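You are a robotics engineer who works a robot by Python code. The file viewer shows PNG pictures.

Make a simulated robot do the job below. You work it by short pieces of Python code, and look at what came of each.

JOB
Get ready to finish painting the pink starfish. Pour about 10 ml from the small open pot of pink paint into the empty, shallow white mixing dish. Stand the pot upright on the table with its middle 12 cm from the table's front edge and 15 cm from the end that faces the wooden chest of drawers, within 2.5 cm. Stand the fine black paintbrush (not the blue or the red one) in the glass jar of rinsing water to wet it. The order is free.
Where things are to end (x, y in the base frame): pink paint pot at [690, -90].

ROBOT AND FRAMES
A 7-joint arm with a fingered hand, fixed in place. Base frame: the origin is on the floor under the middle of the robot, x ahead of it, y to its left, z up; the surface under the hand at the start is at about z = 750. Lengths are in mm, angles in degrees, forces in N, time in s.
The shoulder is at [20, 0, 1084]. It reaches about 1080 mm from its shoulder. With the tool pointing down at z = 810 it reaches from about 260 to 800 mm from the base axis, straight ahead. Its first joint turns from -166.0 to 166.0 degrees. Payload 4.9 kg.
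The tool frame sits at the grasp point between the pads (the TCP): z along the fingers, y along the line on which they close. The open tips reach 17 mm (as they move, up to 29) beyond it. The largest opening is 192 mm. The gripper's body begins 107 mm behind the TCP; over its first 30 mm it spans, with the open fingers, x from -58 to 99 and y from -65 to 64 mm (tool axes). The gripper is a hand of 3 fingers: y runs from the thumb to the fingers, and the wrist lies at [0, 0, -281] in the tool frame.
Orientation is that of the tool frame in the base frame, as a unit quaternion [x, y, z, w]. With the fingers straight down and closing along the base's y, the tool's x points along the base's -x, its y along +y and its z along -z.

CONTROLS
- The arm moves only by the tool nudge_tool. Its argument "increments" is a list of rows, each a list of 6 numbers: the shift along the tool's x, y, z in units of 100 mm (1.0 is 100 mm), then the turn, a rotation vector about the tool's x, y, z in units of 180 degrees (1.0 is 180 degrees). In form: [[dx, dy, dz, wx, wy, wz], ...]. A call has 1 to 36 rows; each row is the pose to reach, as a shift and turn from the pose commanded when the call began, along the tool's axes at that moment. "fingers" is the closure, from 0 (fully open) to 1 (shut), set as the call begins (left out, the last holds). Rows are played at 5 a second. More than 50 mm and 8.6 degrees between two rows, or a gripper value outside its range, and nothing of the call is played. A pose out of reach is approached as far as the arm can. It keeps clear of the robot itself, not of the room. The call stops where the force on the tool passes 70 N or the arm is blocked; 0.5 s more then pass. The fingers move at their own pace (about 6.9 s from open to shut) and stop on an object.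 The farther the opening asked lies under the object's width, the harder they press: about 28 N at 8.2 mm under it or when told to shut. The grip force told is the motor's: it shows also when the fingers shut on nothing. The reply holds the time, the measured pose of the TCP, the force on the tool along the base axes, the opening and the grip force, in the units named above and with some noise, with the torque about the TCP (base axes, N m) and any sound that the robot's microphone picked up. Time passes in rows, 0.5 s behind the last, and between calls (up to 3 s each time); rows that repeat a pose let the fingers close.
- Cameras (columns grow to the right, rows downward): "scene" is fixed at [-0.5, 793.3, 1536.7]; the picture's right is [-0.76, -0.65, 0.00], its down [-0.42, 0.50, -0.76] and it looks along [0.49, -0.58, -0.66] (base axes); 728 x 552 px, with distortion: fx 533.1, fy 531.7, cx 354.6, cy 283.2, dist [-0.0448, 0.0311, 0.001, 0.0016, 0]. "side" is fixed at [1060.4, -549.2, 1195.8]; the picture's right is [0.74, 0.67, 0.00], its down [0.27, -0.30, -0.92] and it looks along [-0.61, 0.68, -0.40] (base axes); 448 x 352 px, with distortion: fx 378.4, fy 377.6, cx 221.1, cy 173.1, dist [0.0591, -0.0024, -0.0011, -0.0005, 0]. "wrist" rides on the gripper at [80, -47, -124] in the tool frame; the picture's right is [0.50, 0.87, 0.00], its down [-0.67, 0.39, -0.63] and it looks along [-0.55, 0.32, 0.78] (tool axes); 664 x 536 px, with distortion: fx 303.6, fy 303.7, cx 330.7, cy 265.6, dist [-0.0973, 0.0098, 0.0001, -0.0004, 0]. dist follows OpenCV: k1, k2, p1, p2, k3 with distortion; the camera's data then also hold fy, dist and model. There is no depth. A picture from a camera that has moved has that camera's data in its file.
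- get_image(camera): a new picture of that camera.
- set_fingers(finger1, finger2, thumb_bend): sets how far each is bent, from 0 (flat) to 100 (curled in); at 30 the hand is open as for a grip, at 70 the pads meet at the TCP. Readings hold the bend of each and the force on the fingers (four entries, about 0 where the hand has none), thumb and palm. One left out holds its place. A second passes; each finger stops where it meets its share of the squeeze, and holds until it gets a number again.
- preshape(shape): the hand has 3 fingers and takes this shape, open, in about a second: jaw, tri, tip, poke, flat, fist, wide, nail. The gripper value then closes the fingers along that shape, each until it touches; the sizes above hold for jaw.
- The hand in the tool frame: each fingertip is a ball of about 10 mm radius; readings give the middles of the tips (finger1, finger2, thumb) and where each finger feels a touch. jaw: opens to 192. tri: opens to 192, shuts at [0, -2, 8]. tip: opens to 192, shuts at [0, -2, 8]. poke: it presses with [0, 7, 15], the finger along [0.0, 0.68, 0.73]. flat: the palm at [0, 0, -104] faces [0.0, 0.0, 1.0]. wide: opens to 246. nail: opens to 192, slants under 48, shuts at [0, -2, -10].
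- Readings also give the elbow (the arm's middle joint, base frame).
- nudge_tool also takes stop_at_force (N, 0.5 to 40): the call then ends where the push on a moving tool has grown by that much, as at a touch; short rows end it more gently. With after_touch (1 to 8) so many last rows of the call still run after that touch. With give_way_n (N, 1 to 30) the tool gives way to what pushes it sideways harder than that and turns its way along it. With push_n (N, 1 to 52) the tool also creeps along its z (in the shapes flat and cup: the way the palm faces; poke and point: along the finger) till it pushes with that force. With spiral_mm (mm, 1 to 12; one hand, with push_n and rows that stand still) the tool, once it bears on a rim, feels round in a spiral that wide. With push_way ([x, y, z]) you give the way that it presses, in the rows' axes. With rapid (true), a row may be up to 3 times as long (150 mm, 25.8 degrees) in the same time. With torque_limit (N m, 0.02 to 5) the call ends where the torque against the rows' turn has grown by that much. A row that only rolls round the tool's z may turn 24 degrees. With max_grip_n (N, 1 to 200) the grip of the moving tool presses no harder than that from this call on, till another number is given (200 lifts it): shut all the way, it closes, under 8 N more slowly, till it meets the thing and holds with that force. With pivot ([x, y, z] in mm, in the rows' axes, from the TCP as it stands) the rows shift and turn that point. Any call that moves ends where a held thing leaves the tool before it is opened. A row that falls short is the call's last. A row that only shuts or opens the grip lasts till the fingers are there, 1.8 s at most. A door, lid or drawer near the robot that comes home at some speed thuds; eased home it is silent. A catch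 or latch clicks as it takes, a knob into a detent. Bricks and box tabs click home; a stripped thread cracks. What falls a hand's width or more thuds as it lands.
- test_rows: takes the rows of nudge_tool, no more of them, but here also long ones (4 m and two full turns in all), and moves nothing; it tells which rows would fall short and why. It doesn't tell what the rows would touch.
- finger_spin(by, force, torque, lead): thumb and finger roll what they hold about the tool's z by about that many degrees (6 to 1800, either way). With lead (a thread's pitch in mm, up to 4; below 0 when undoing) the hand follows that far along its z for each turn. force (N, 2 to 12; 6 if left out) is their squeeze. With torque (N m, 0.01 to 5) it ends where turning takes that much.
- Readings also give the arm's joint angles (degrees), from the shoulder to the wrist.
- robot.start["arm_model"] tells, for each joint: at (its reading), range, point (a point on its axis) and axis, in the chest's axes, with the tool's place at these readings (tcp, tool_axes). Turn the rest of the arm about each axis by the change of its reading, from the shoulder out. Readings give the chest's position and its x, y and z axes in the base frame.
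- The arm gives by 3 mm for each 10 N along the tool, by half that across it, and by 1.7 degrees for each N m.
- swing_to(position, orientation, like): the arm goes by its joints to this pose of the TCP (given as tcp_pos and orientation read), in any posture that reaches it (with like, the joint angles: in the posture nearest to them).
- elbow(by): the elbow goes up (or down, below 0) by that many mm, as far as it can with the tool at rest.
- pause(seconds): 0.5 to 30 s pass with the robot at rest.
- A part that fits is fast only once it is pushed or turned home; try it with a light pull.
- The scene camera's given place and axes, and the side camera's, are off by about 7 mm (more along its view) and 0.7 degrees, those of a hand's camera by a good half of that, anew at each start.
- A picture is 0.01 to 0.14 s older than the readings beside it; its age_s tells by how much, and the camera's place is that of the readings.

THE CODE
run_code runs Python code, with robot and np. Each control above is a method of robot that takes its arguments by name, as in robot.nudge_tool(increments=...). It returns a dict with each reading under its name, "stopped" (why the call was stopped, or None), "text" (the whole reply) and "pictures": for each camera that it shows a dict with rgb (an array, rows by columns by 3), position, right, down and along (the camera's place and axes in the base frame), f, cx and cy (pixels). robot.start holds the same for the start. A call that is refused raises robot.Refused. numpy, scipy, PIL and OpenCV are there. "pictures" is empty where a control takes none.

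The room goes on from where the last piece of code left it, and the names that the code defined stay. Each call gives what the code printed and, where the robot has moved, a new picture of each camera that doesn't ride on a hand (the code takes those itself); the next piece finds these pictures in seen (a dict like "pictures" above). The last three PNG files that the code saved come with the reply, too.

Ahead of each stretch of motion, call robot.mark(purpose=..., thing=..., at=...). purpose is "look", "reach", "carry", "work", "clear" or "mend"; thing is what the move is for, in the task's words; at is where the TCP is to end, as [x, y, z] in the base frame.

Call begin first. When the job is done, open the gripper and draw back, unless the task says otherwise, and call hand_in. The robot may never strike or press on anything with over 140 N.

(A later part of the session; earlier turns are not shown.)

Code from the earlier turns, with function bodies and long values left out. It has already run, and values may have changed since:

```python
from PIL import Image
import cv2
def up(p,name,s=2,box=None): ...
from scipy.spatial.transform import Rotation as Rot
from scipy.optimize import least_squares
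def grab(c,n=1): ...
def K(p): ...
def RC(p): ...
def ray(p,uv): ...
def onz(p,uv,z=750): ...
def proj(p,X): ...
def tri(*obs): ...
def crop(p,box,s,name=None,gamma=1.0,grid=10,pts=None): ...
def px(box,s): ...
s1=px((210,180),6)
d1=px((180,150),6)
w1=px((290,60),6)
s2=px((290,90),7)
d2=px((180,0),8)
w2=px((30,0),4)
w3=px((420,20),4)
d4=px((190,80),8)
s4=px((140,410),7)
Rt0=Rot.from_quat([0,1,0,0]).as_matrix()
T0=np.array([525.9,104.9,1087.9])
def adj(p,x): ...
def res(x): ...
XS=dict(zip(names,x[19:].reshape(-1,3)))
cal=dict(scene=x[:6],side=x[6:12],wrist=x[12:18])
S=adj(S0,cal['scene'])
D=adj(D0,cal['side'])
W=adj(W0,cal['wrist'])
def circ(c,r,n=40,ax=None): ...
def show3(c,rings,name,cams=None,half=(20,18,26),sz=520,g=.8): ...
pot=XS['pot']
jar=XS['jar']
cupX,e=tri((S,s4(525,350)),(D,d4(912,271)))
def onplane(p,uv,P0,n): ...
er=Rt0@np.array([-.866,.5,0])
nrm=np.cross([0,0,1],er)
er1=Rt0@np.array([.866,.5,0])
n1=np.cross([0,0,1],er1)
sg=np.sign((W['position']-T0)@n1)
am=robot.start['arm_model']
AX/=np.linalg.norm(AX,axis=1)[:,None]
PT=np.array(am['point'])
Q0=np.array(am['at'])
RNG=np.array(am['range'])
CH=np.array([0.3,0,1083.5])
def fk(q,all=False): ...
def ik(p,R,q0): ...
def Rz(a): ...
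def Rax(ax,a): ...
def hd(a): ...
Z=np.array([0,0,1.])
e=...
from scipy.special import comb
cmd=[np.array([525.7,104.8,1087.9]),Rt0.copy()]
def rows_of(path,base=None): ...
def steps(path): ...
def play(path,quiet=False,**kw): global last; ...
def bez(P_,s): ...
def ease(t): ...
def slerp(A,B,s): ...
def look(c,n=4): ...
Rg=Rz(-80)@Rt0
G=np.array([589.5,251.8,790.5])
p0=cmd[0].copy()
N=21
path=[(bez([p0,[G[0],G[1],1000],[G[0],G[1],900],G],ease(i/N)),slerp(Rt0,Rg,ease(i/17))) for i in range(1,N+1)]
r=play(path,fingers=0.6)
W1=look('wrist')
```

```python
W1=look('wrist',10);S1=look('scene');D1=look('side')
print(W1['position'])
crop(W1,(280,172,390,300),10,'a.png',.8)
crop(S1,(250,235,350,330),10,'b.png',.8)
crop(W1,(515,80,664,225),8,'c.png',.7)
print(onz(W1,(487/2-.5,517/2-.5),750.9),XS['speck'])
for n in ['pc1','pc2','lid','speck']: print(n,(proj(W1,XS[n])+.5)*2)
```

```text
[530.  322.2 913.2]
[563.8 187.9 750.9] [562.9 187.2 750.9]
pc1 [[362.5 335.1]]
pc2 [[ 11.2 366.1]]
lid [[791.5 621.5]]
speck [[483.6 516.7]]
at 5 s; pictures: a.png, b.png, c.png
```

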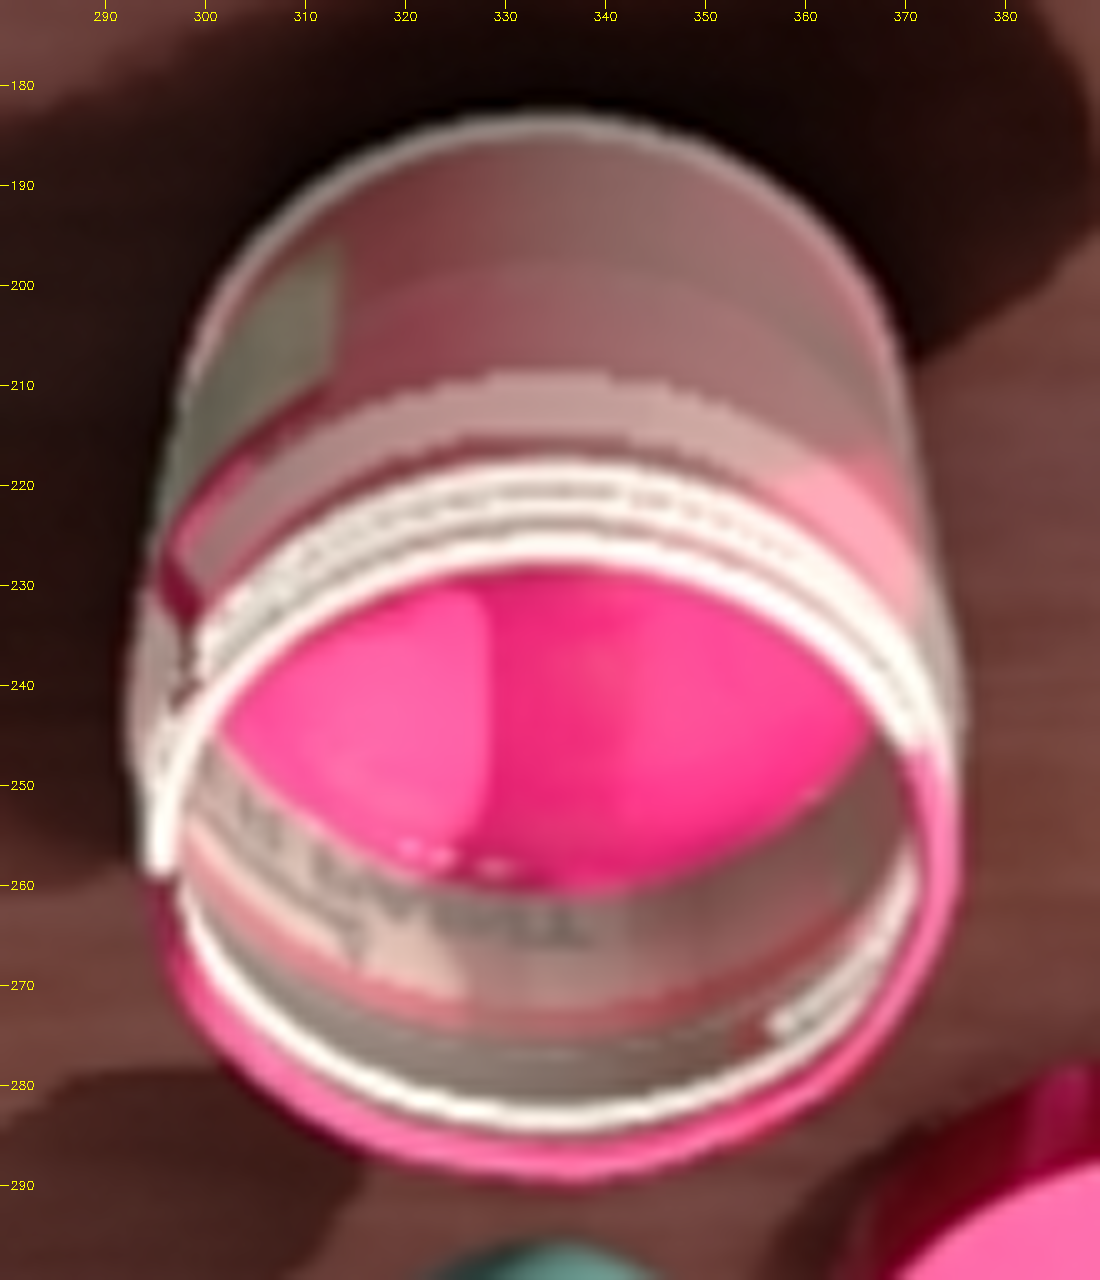

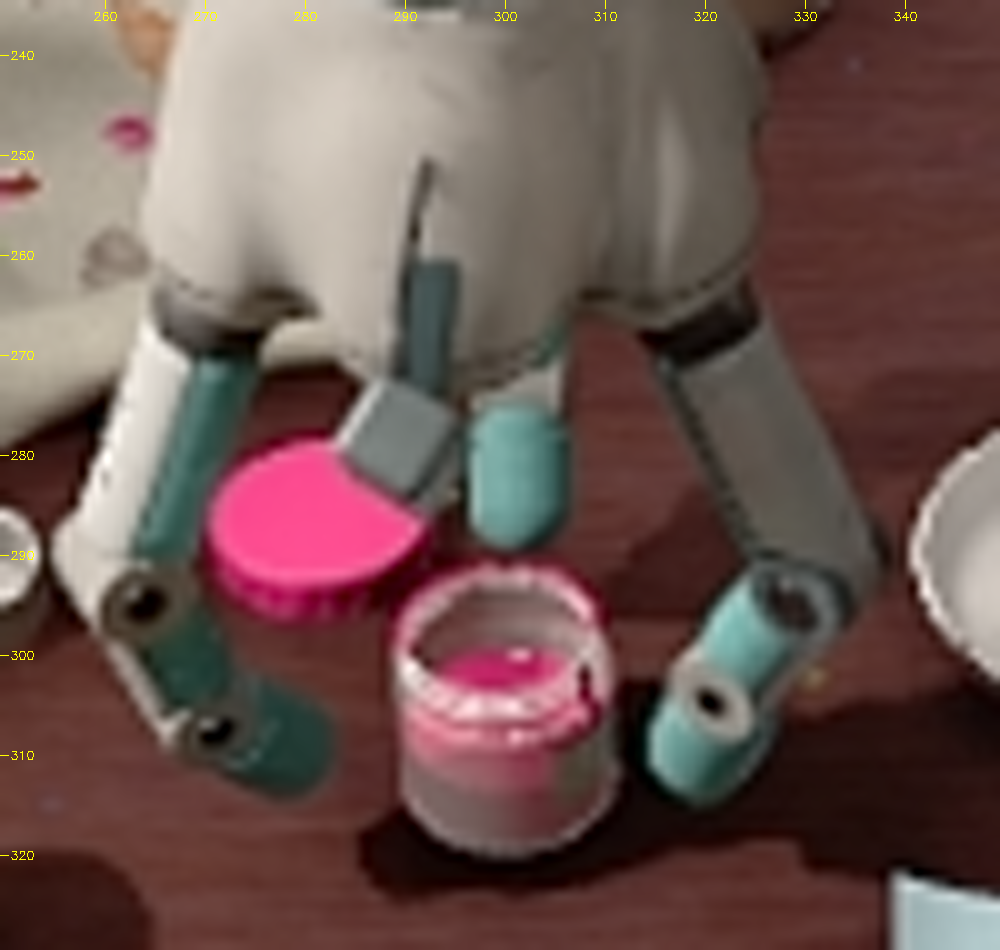

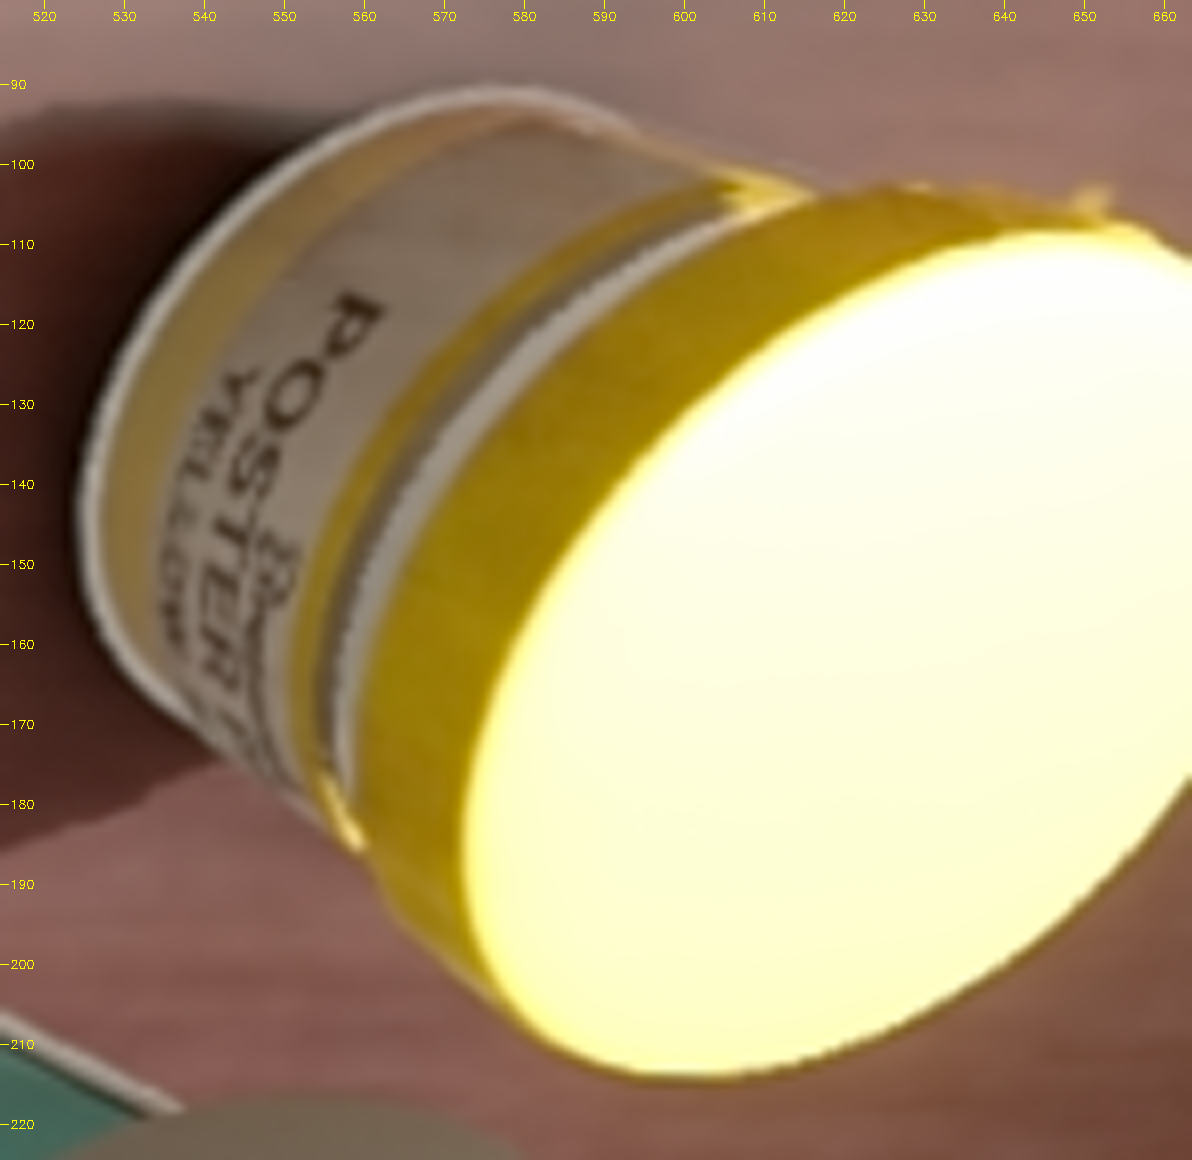

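```python
w5=px((280,172),10)
def fitc(p,uvs,z):
    Q=np.array([onz(p,uv,z)[:2] for uv in uvs]);A=np.c_[2*Q,np.ones(len(Q))];s=np.linalg.lstsq(A,(Q**2).sum(1),rcond=None)[0]
    r=np.sqrt(s[2]+s[:2]@s[:2]);return s[:2],round(r,2),round(np.std(np.linalg.norm(Q-s[:2],axis=1)),2)
rin=[w5(*a) for a in [(555,563),(400,593),(300,650),(215,732),(700,588),(800,640),(880,720),(555,1137),(400,1107),(750,1087),(176,880),(922,850)]]
rout=[w5(*a) for a in [(560,1187),(400,1157),(250,1070),(170,980),(750,1137),(900,1005),(963,850),(141,860),(555,528),(400,556),(700,552)]]
liq=[w5(*a) for a in [(555,900),(400,872),(300,815),(215,738),(700,875),(800,813),(875,730),(555,370),(400,397),(300,445),(700,392),(800,445)]]
bot=[w5(*a) for a in [(555,108),(400,140),(300,200),(200,320),(700,135),(800,195),(880,285)]]
botl=[w5(*a) for a in [(555,135),(400,165),(300,225),(700,160),(800,218),(860,285)]]
for z in (792,793,794): print('rin',z,fitc(W1,rin,z),'rout',fitc(W1,rout,z))
for z in (775,777,778,779,781): print('liq',z,fitc(W1,liq,z))
for z in (751,752,753,754): print('bot',z,fitc(W1,bot,z),fitc(W1,botl,z))
print(tri((S,s1(540,710)),(D,d1(681,147)),(W,w1(624,884)),(W1,proj(W1,[*fitc(W1,rin,793)[0],793])[0])))
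# finger joints at this opening
Tm=np.array(last['tcp_pos']);Rm=Rot.from_quat(last['orientation']).as_matrix()
er1=Rm@np.array([.866,.5,0]);n1=np.cross(Rm[:,2],er1);sg=np.sign((W1['position']-Tm)@n1)
for uv,off in [((1092/2,480/2),12),((929/2,391/2),10),((836/2,420/2),0)]:
    X=onplane(W1,uv,Tm+n1*sg*off,n1)-Tm;print(round(X@er1,1),round(X@Rm[:,2],1))
```

```text
rin 792 (array([591. , 251.6]), np.float64(18.25), np.float64(0.31)) rout (array([591.4, 251. ]), np.float64(20.61), np.float64(0.28))
rin 793 (array([590.5, 252.2]), np.float64(18.1), np.float64(0.3)) rout (array([590.9, 251.6]), np.float64(20.44), np.float64(0.27))
rin 794 (array([590. , 252.8]), np.float64(17.95), np.float64(0.3)) rout (array([590.4, 252.2]), np.float64(20.27), np.float64(0.27))
liq 775 (array([589.7, 253. ]), np.float64(17.91), np.float64(0.65))
liq 777 (array([588.8, 254. ]), np.float64(17.65), np.float64(0.64))
liq 778 (array([588.4, 254.5]), np.float64(17.53), np.float64(0.64))
liq 779 (array([588., 255.]), np.float64(17.4), np.float64(0.63))
liq 781 (array([587.1, 256. ]), np.float64(17.14), np.float64(0.62))
bot 751 (array([591.1, 251.8]), np.float64(22.71), np.float64(0.12)) (array([591.7, 251.3]), np.float64(21.98), np.float64(0.05))
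bot 752 (array([590.7, 252.2]), np.float64(22.57), np.float64(0.12)) (array([591.3, 251.8]), np.float64(21.85), np.float64(0.05))
bot 753 (array([590.3, 252.6]), np.float64(22.43), np.float64(0.12)) (array([590.9, 252.2]), np.float64(21.71), np.float64(0.05))
bot 754 (array([590. , 253.1]), np.float64(22.29), np.float64(0.12)) (array([590.6, 252.6]), np.float64(21.58), np.float64(0.05))
(array([589.6, 252. , 793.3]), [array([-0.1, -0.1]), array([0.2, 0.1]), array([0.1, 0. ]), array([-1.5, -0.2])])
75.8 -55.6
65.8 -15.2
47.6 5.3
at 5 s; pictures: none, as the robot has not moved
```

```python
far=[w5(*a) for a in [(555,900),(400,872),(300,815),(215,738),(700,875),(800,813),(875,730)]]
liq=far+[w5(*a) for a in [(555,258),(400,285),(700,280),(800,328)]]
for z in (770,771,772,773,774): print('liq',z,fitc(W1,liq,z),fitc(W1,far,z))
sh=[w5(*a) for a in [(555,370),(400,397),(300,445),(700,392),(800,445),(180,550)]]
for z in (778,780,782,784): print('sh',z,fitc(W1,sh,z))
c=[590.7,252]
pts=np.vstack([proj(W1,circ([*c,771.5],20.3,80)),proj(W1,circ([*c,793],18.2,80))])
a=crop(W1,(280,172,390,300),10,'a.png',.8,10,pts)
g=W1['rgb'][172:300,280:390];m=(g[...,0]/(g[...,1]+1))
Image.fromarray(cv2.resize(np.clip((m-1)*130,0,255).astype(np.uint8),None,fx=8,fy=8,interpolation=cv2.INTER_CUBIC)).save('b.png')
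show3(pot-[0,0,20],[circ([pot[0],pot[1],771.5],20.3)],'c.png')
```

```text
liq 770 (array([589.7, 253.2]), np.float64(21.03), np.float64(0.22)) (array([589.8, 252.8]), np.float64(20.78), np.float64(0.21))
liq 771 (array([589.3, 253.6]), np.float64(20.88), np.float64(0.22)) (array([589.4, 253.3]), np.float64(20.64), np.float64(0.21))
liq 772 (array([588.8, 254.1]), np.float64(20.73), np.float64(0.22)) (array([589. , 253.8]), np.float64(20.49), np.float64(0.21))
liq 773 (array([588.4, 254.6]), np.float64(20.59), np.float64(0.22)) (array([588.5, 254.3]), np.float64(20.35), np.float64(0.21))
liq 774 (array([588. , 255.1]), np.float64(20.44), np.float64(0.22)) (array([588.1, 254.8]), np.float64(20.2), np.float64(0.21))
sh 778 (array([592.3, 250. ]), np.float64(22.64), np.float64(0.16))
sh 780 (array([591.3, 251.1]), np.float64(22.31), np.float64(0.16))
sh 782 (array([590.4, 252.1]), np.float64(21.97), np.float64(0.16))
sh 784 (array([589.5, 253.2]), np.float64(21.64), np.float64(0.16))
at 5 s; pictures: a.png, b.png, c.png
```

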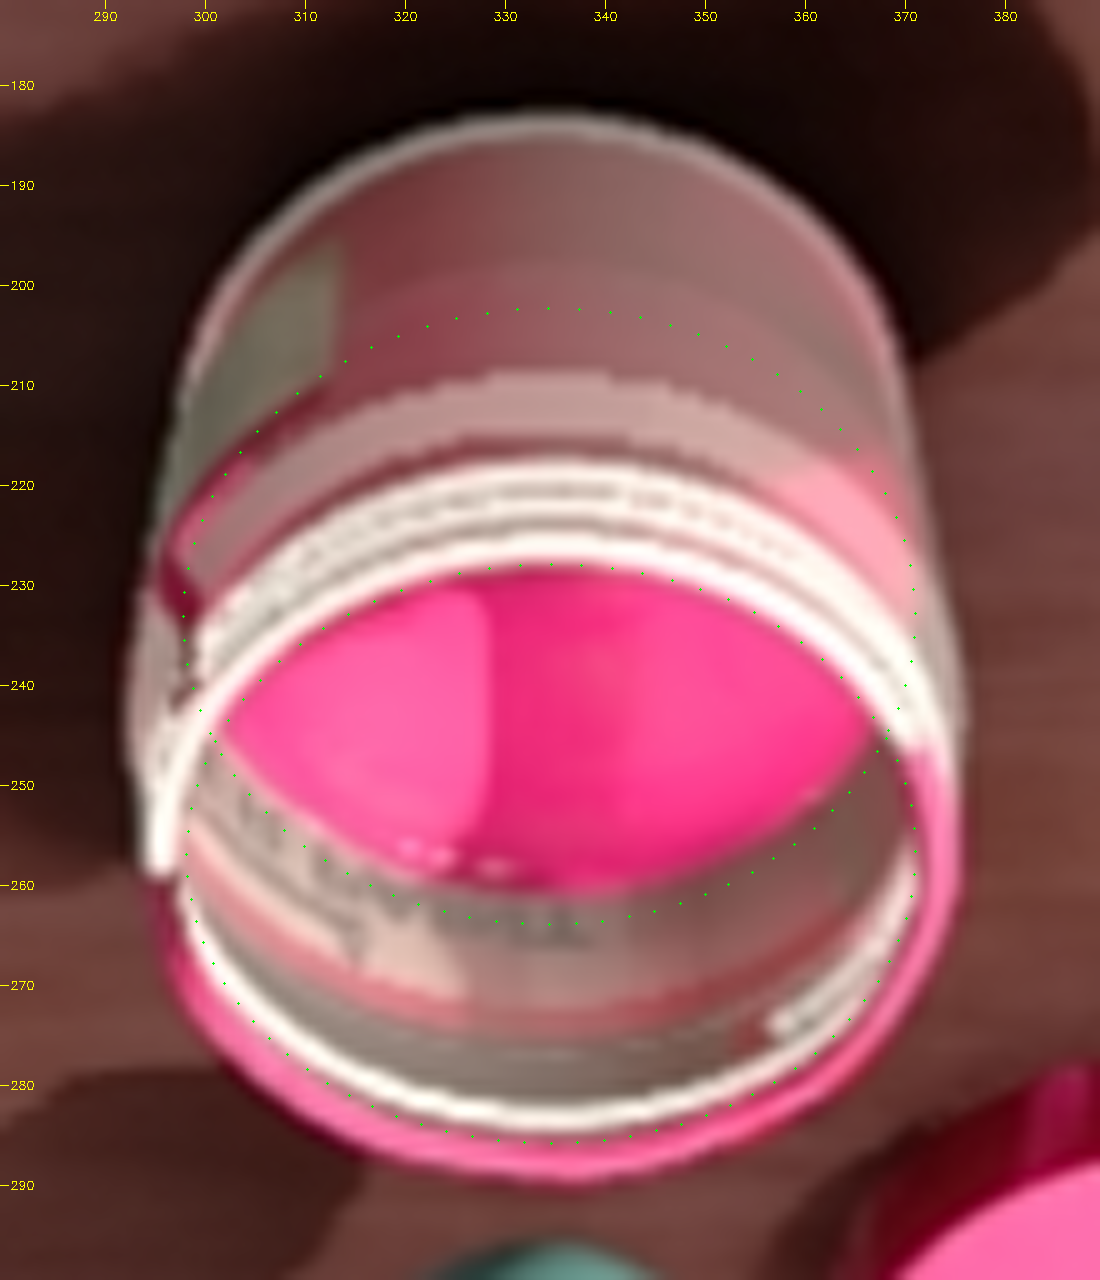

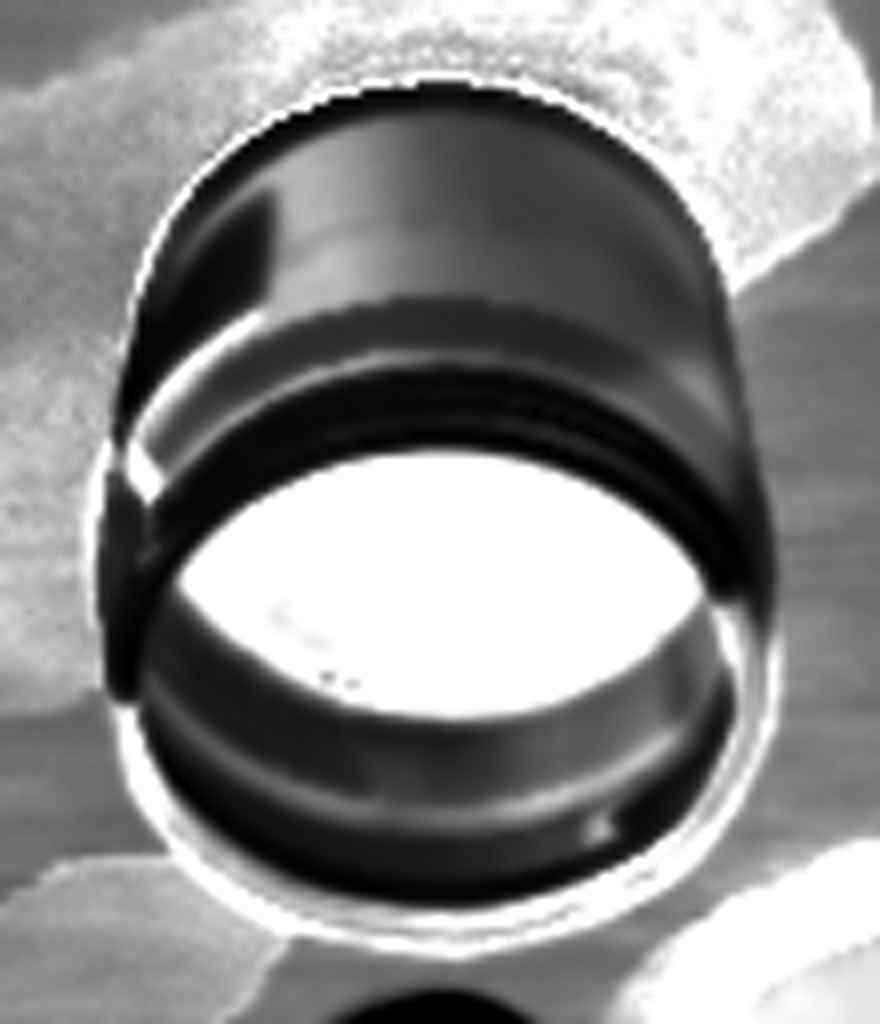

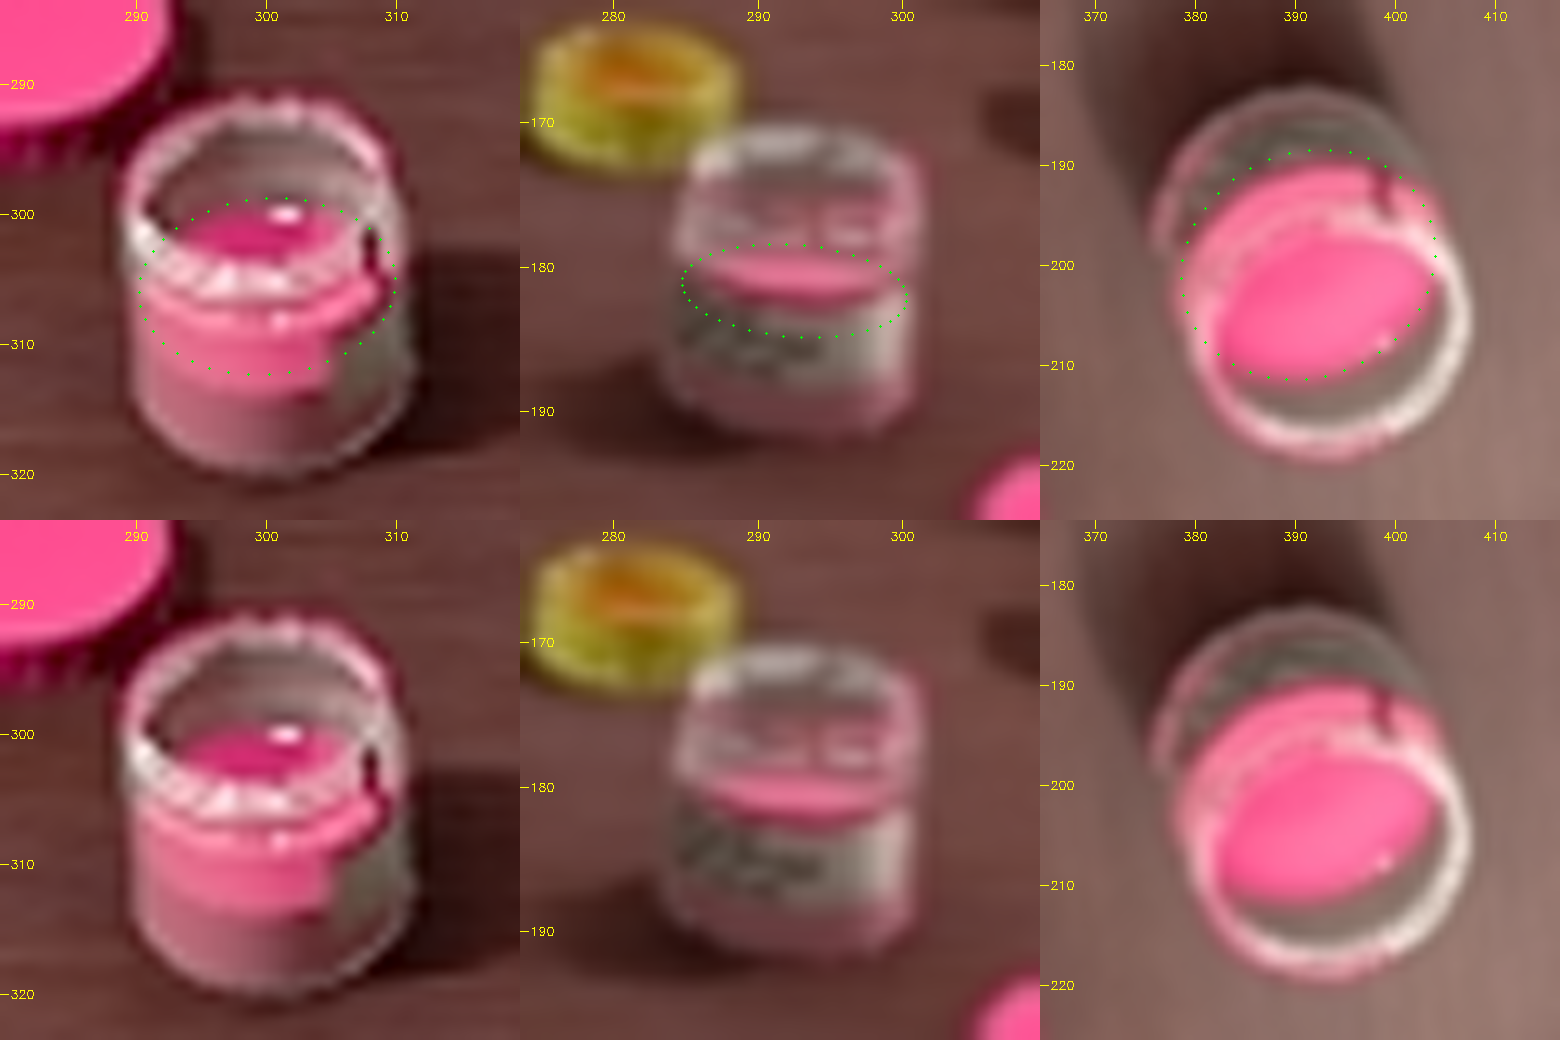

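```python
G=np.array([590.3,252.3,778.5]);p0=cmd[0].copy()
path=[(p0+(G-p0)*s,Rg) for s in (.35,.8,1,1,1,1,1)]
robot.mark(purpose='reach',thing='pink paint pot',at=G.tolist())
r=play(path,fingers=1.0,max_grip_n=10)
W2=look('wrist',8);crop(W2,(260,172,410,330),8,'a.png',.8)
# capacity against tilt
gx,gy,gz=np.meshgrid(np.arange(-21.75,22,.5),np.arange(-21.75,22,.5),np.arange(1.5+.125,42,.25),indexing='ij')
ri=np.interp(gz,[0,30,33,42],[21,21,18.4,18.4]);ins=gx**2+gy**2<ri**2
VX=np.c_[gx[ins],gy[ins],gz[ins]];dv=.0625/1000
print('V0',(VX[:,2]<17).sum()*dv)
def cap(th,head=0):
    t=np.radians(th);h=-(VX[:,0]-18.4)*np.sin(t)+(VX[:,2]-42)*np.cos(t);return (h<head).sum()*dv
for th in range(45,86,5): print(th,round(cap(th),1),round(cap(th,1),1))
```

```text
time: 6.3
tcp_pos: [590.6, 253.0, 779.9]
orientation: [0.642, 0.767, -0.002, -0.001]
force: [-0.1, 0.3, 0.3]
mean force: [0.06, -0.06, 0.29]
wrist_torque: [0.03, 0.01, 0.03]
finger_gap: 38.1
finger_force: 10.0
shape: jaw
bend: [63.0, 63.0, 62.0]
finger forces: [7.6, 7.8, 0.0, 0.0, 7.8, 0.0]
fingertips: [[23.8, 14.3, 6.7], [-24.2, 14.2, 6.6], [0.2, -28.4, 6.7]]
touch: [[18.1, 11.0, 8.3], [-18.0, 10.9, 7.3], [0.5, -20.7, 8.1]]
joint angles: [-30.1, 35.1, 19.9, 75.4, 0.0, 49.8, 20.1]
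elbow: [257.2, 137.7, 1304.4]
joints allow a turn about the tool's z of: [150.0, -190.0]
chest position: [0.6, 0.9, 1083.8]
chest axes: [[1.0, 0.0004, -0.0001], [-0.0004, 1.0, -0.0001], [0.0001, 0.0001, 1.0]]
err [0.3 0.7 1.4] [-0.1, 0.24, 0.14]
V0 21.483
45 29.6 31.5
50 25.1 27.0
55 20.8 22.5
60 16.8 18.5
65 13.2 14.8
70 10.0 11.5
75 7.3 8.5
80 4.8 5.9
85 2.7 3.7
at 6 s; pictures: scene, side, a.png
```

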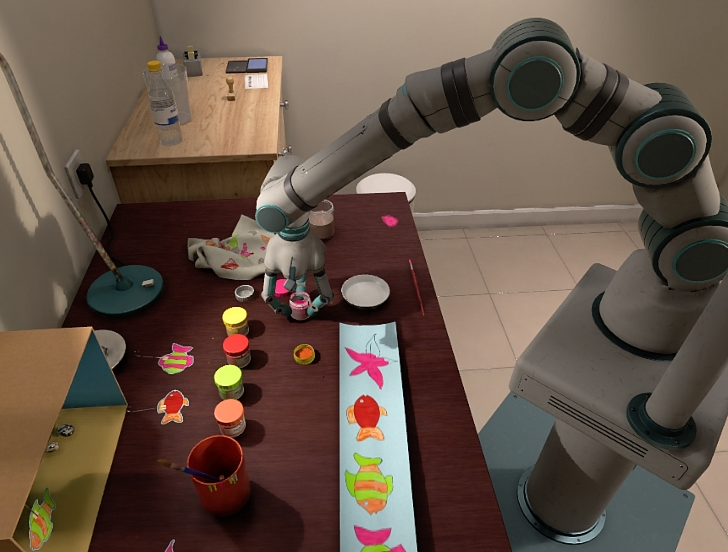

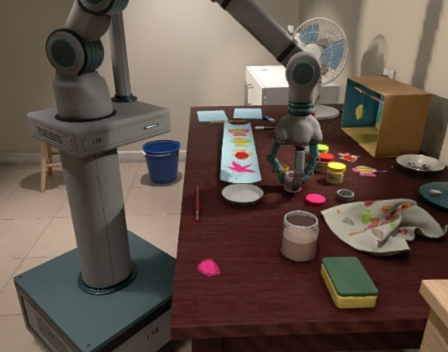

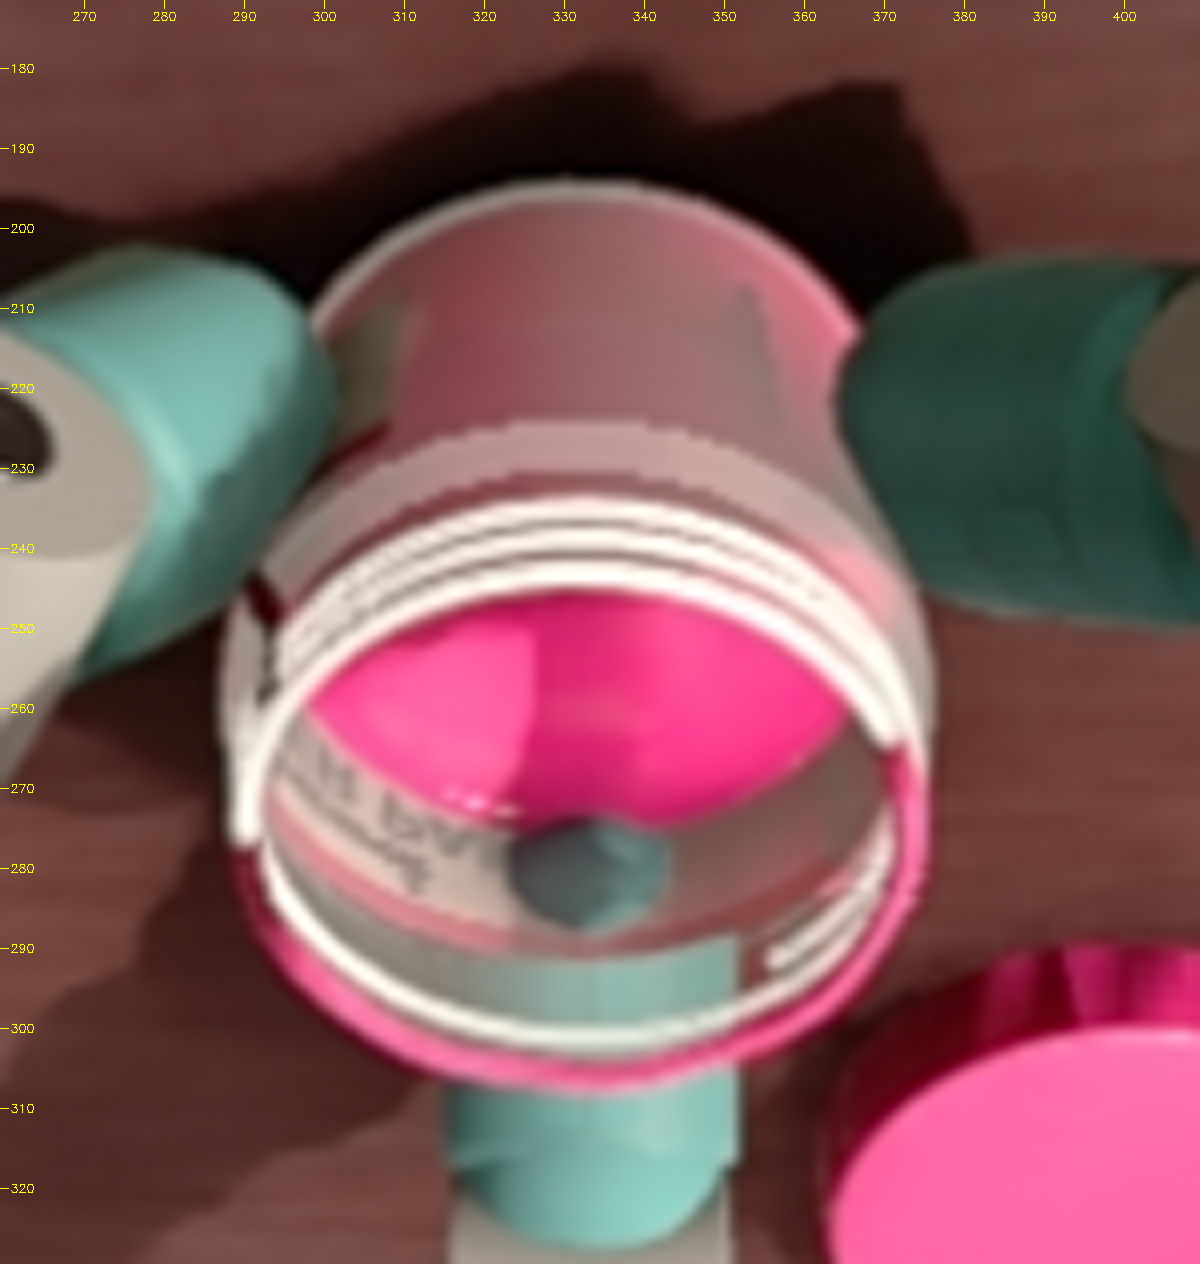

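```python
pd=hd(-110);tax=np.cross(Z,pd);LIP=np.array([-.866*20,-10,-13.1])
dish=np.array([521.3,122.5,764.8])
def pourpose(th):
    R=Rax(tax,th)@Rg
    z=max(765+8+42*np.cos(np.radians(th))+2,793)
    lip=np.array([*(dish+pd*2)[:2],z]);return lip-R@LIP,R
pe,Re=pourpose(42);p0=cmd[0].copy();print(pe)
N=15
path=[(bez([p0,p0+[0,0,65],pe-pd*45+[0,0,25],pe],ease(i/N)),Rax(tax,42*ease((i-4)/(N-4)))@Rg) for i in range(1,N+1)]
botring=circ([0,0,29],22.5)
print([round((p+botring@R.T)[:,2].min()) for p,R in path],steps(path))
print(robot.test_rows(increments=rows_of(path+[pourpose(t) for t in (50,58,66,74)]))['text'])
robot.mark(purpose='carry',thing='pink paint pot',at=pe.tolist())
r=play(path)
W3=look('wrist',6);crop(W3,(0,0,664,536),2,'a.png',1,50);crop(W3,(260,172,410,330),8,'b.png',.8)
```

```text
[528.7 142.8 809.9]
[752, 758, 767, 777, 786, 792, 795, 795, 793, 789, 785, 780, 777, 774, 773] (np.float64(16.159239299689894), np.float64(5.711495116453791))
every row is in reach
fingertips at the last pose, as now bent (base frame): [[532.0, 151.0, 834.0], [550.0, 132.0, 794.0], [505.0, 149.0, 793.0]]
time: 9.8
tcp_pos: [528.1, 143.8, 811.1]
orientation: [0.601, 0.715, 0.335, -0.124]
force: [0.2, -0.9, -0.9]
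wrist_torque: [0.01, 0.01, -0.02]
finger_gap: 38.2
finger_force: 10.0
shape: jaw
bend: [63.0, 63.0, 62.0]
finger forces: [8.4, 8.7, 0.0, 0.1, 8.8, 0.1]
fingertips: [[23.8, 13.2, 7.4], [-24.2, 14.2, 6.6], [0.2, -28.4, 6.7]]
touch: [[17.1, 10.9, 9.2], [-16.8, 11.7, 7.8], [0.0, -21.4, 7.6]]
joint angles: [0.4, 10.6, 35.9, 93.6, 64.1, 44.6, -60.1]
elbow: [213.5, -0.1, 1359.4]
joints allow a turn about the tool's z of: [230.0, -120.0]
chest position: [0.6, 0.8, 1083.8]
chest axes: [[1.0, 0.0004, -0.0001], [-0.0004, 1.0, 0.0], [0.0001, 0.0, 1.0]]
err [-0.6  1.   1.2] [-0.05, 0.28, -0.01]
at 10 s; pictures: scene, side, a.png, b.png
```

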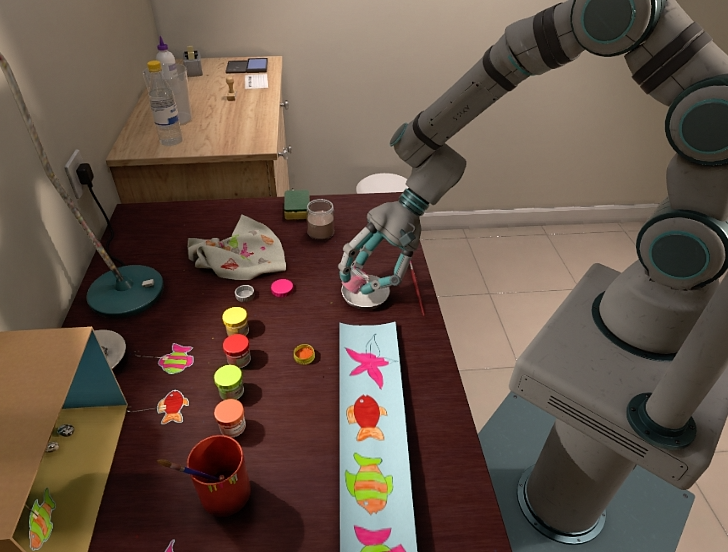

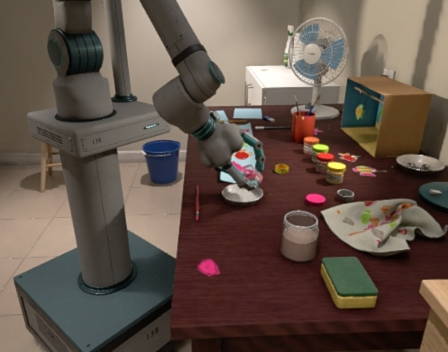

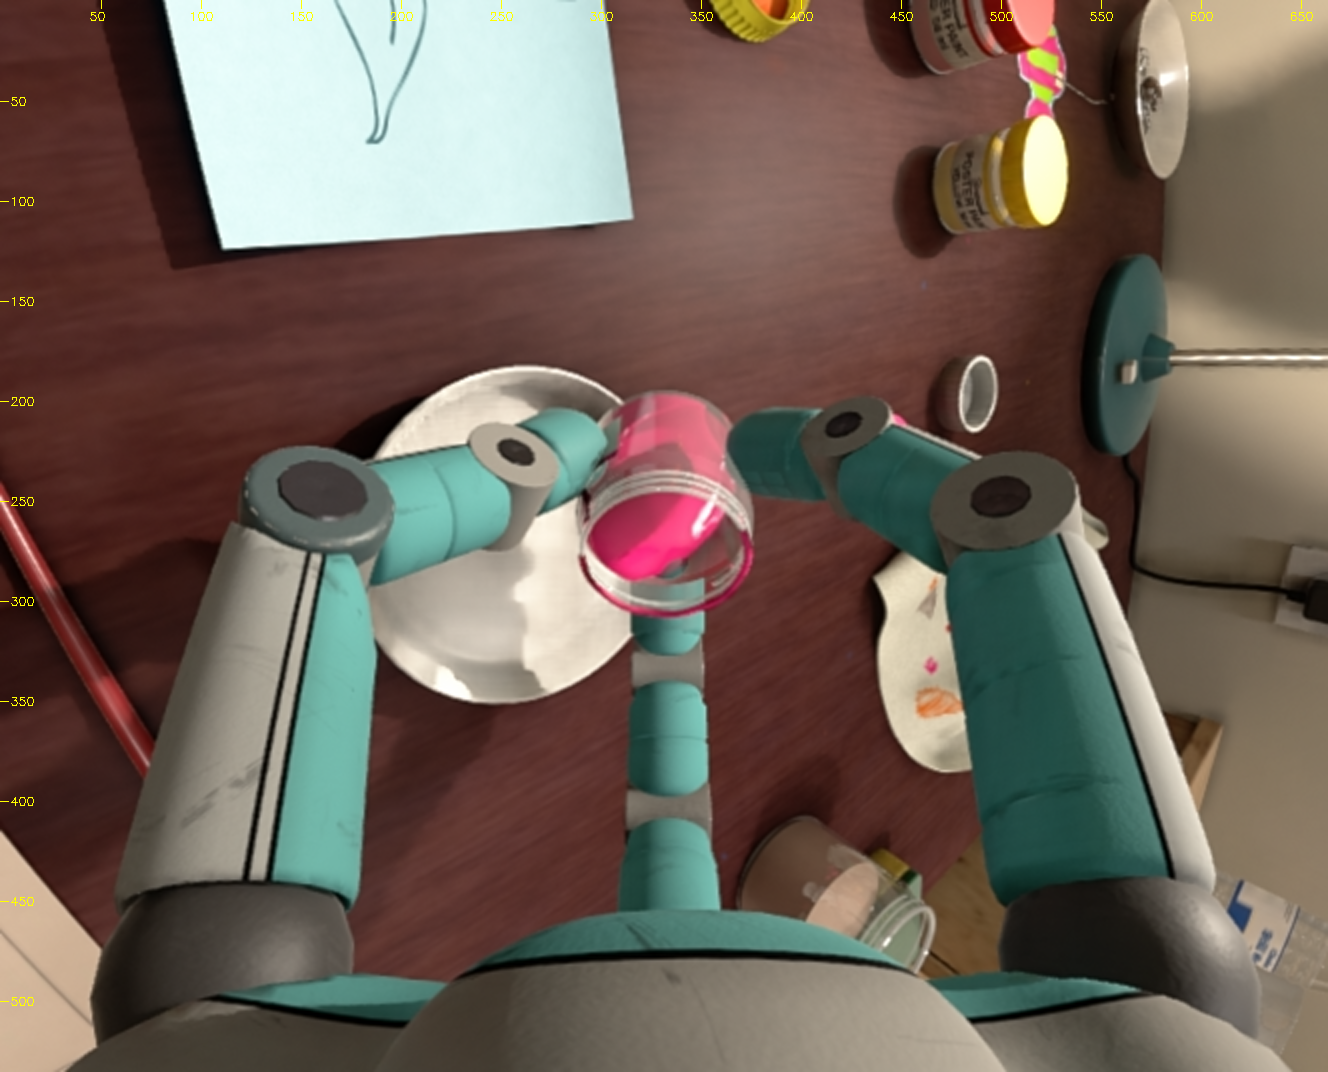

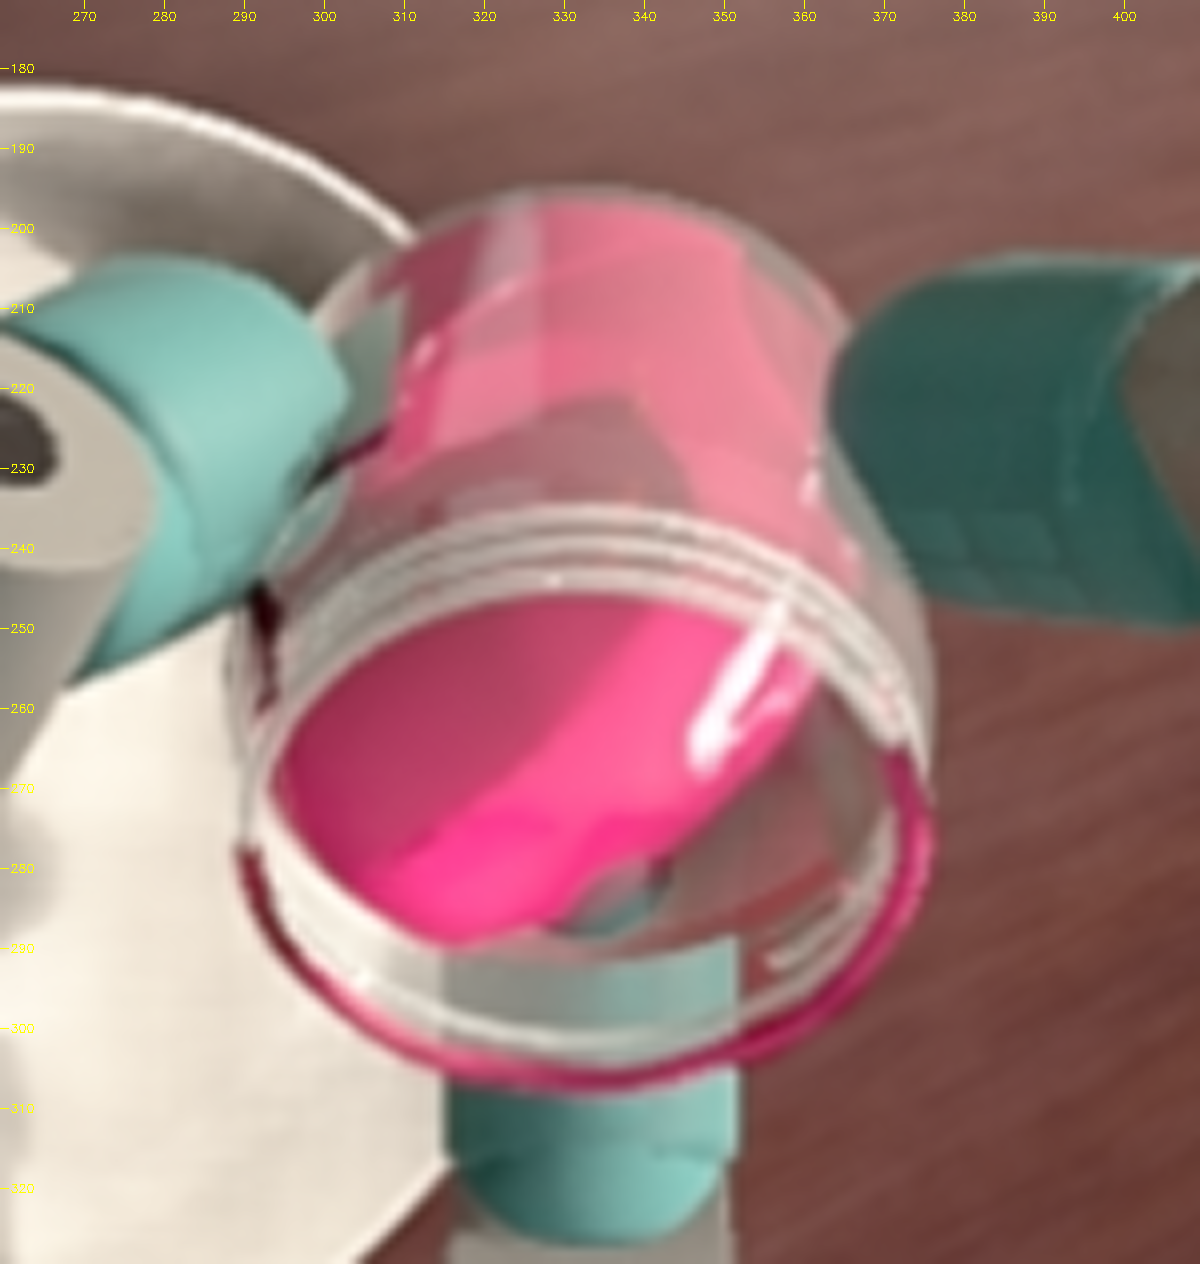

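```python
w6=px((260,172),8)
rin2=[w6(*a) for a in [(585,590),(420,622),(305,703),(750,622),(850,695),(261,840),(895,830),(585,1062),(420,1022),(770,1010)]]
c2,r2,_=fitc(W2,rin2,793);print(c2,r2,_)
# pot frame expressed in the wrist camera frame
Mc=RC(W2);potR_c=Mc@np.c_[pd,np.cross(Z,pd),Z];potO_c=Mc@(np.array([*c2,751])-W2['position'])
def potframe(Wp): M=RC(Wp);return Wp['position']+M.T@potO_c,M.T@potR_c
def wallpt(Wp,uv,rr=21):
    O,R=potframe(Wp);o=R.T@(Wp['position']-O);d=R.T@ray(Wp,uv)
    a=d[:2]@d[:2];b=o[:2]@d[:2];c_=o[:2]@o[:2]-rr*rr;t=(-b+np.sqrt(b*b-a*c_))/a;return o+t*d
def vol(Wp,uvs,rr=21):
    O,R=potframe(Wp);upv=R.T@Z
    for uv in uvs:
        X=wallpt(Wp,uv,rr);h=X@upv;print(X,'h',round(h,2),'V',round((VX@upv<h).sum()*dv,1),'head',round(h-np.array([18.4,0,42])@upv,2))
vol(W2,[w6(400,783),w6(305,708),w6(750,790),w6(840,712)])
vol(W3,[w6(690,838),w6(750,775),w6(800,705),w6(520,932)])
def liqline(Wp,V):
    O,R=potframe(Wp);upv=R.T@Z;h=np.sort(VX@upv)[int(V/dv)];out=[]
    for a in np.linspace(0,2*np.pi,120):
        zz=np.arange(1.5,42,.1);rr=np.interp(zz,[0,30,33,42],[21,21,18.4,18.4]);Q=np.c_[rr*np.cos(a),rr*np.sin(a),zz];e=Q@upv-h
        if e.min()<0<e.max(): out.append(Q[np.argmin(abs(e))])
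    for y in np.arange(-21,21,1.):
        x=(h-upv[1]*y-upv[2]*1.5)/(upv[0]-1e-9)
        if x*x+y*y<441: out.append([x,y,1.5])
    return proj(Wp,O+np.array(out)@R.T)
crop(W3,(260,172,410,330),8,'c.png',.8,10,liqline(W3,21.5))
ths=[45,48.5,51,53,55,56.5,58,59.5,61,62.5,64,64,64]
path=[pourpose(t) for t in ths]
robot.mark(purpose='work',thing='pour pink paint into the white mixing dish',at=path[-1][0].tolist())
r=play(path)
W4=look('wrist',3);crop(W4,(170,160,410,370),5,'a.png',1,20);crop(W4,(260,172,410,330),8,'b.png',.8,10,liqline(W4,cap(64)))
```

```text
[592.  251.7] 18.53 0.24
[19.4  8.  16.6] h 16.55 V 20.8 head -25.45
[20.9 -1.8 17.8] h 17.75 V 22.5 head -24.25
[-2.1 20.9 16.7] h 16.72 V 21.1 head -25.28
[-10.7  18.1  16.2] h 16.21 V 20.4 head -25.79
[ 2.8 20.8 19.2] h 12.34 V 20.9 head -6.51
[-2.2 20.9 15.1] h 12.65 V 21.5 head -6.2
[-7.1 19.8 11.2] h 13.07 V 22.2 head -5.78
[13.8 15.8 27.8] h 11.37 V 19.3 head -7.47
time: 12.6
tcp_pos: [528.4, 140.3, 805.3]
orientation: [0.543, 0.651, 0.498, -0.182]
force: [-0.6, -0.4, -0.2]
mean force: [-0.42, 0.23, -0.47]
wrist_torque: [-0.04, -0.01, 0.01]
finger_gap: 38.6
finger_force: 10.1
shape: jaw
bend: [63.0, 63.0, 62.0]
finger forces: [8.5, 8.7, 0.1, 0.0, 8.8, 0.0]
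fingertips: [[23.8, 13.2, 7.4], [-24.2, 14.2, 6.6], [0.2, -28.4, 6.7]]
touch: [[16.8, 10.3, 8.1], [-17.2, 11.1, 8.3], [0.0, -21.1, 7.1]]
joint angles: [11.8, 18.6, 44.0, 86.0, 82.3, 63.9, -85.1]
elbow: [254.1, -47.8, 1305.3]
joints allow a turn about the tool's z of: [260.0, -90.0]
chest position: [0.6, 0.8, 1083.8]
chest axes: [[1.0, 0.0004, -0.0001], [-0.0004, 1.0, 0.0], [0.0001, 0.0, 1.0]]
err [ 0.8  0.4 -0.3] [0.02, -0.09, 0.28]
at 13 s; pictures: scene, side, c.png, a.png, b.png
```

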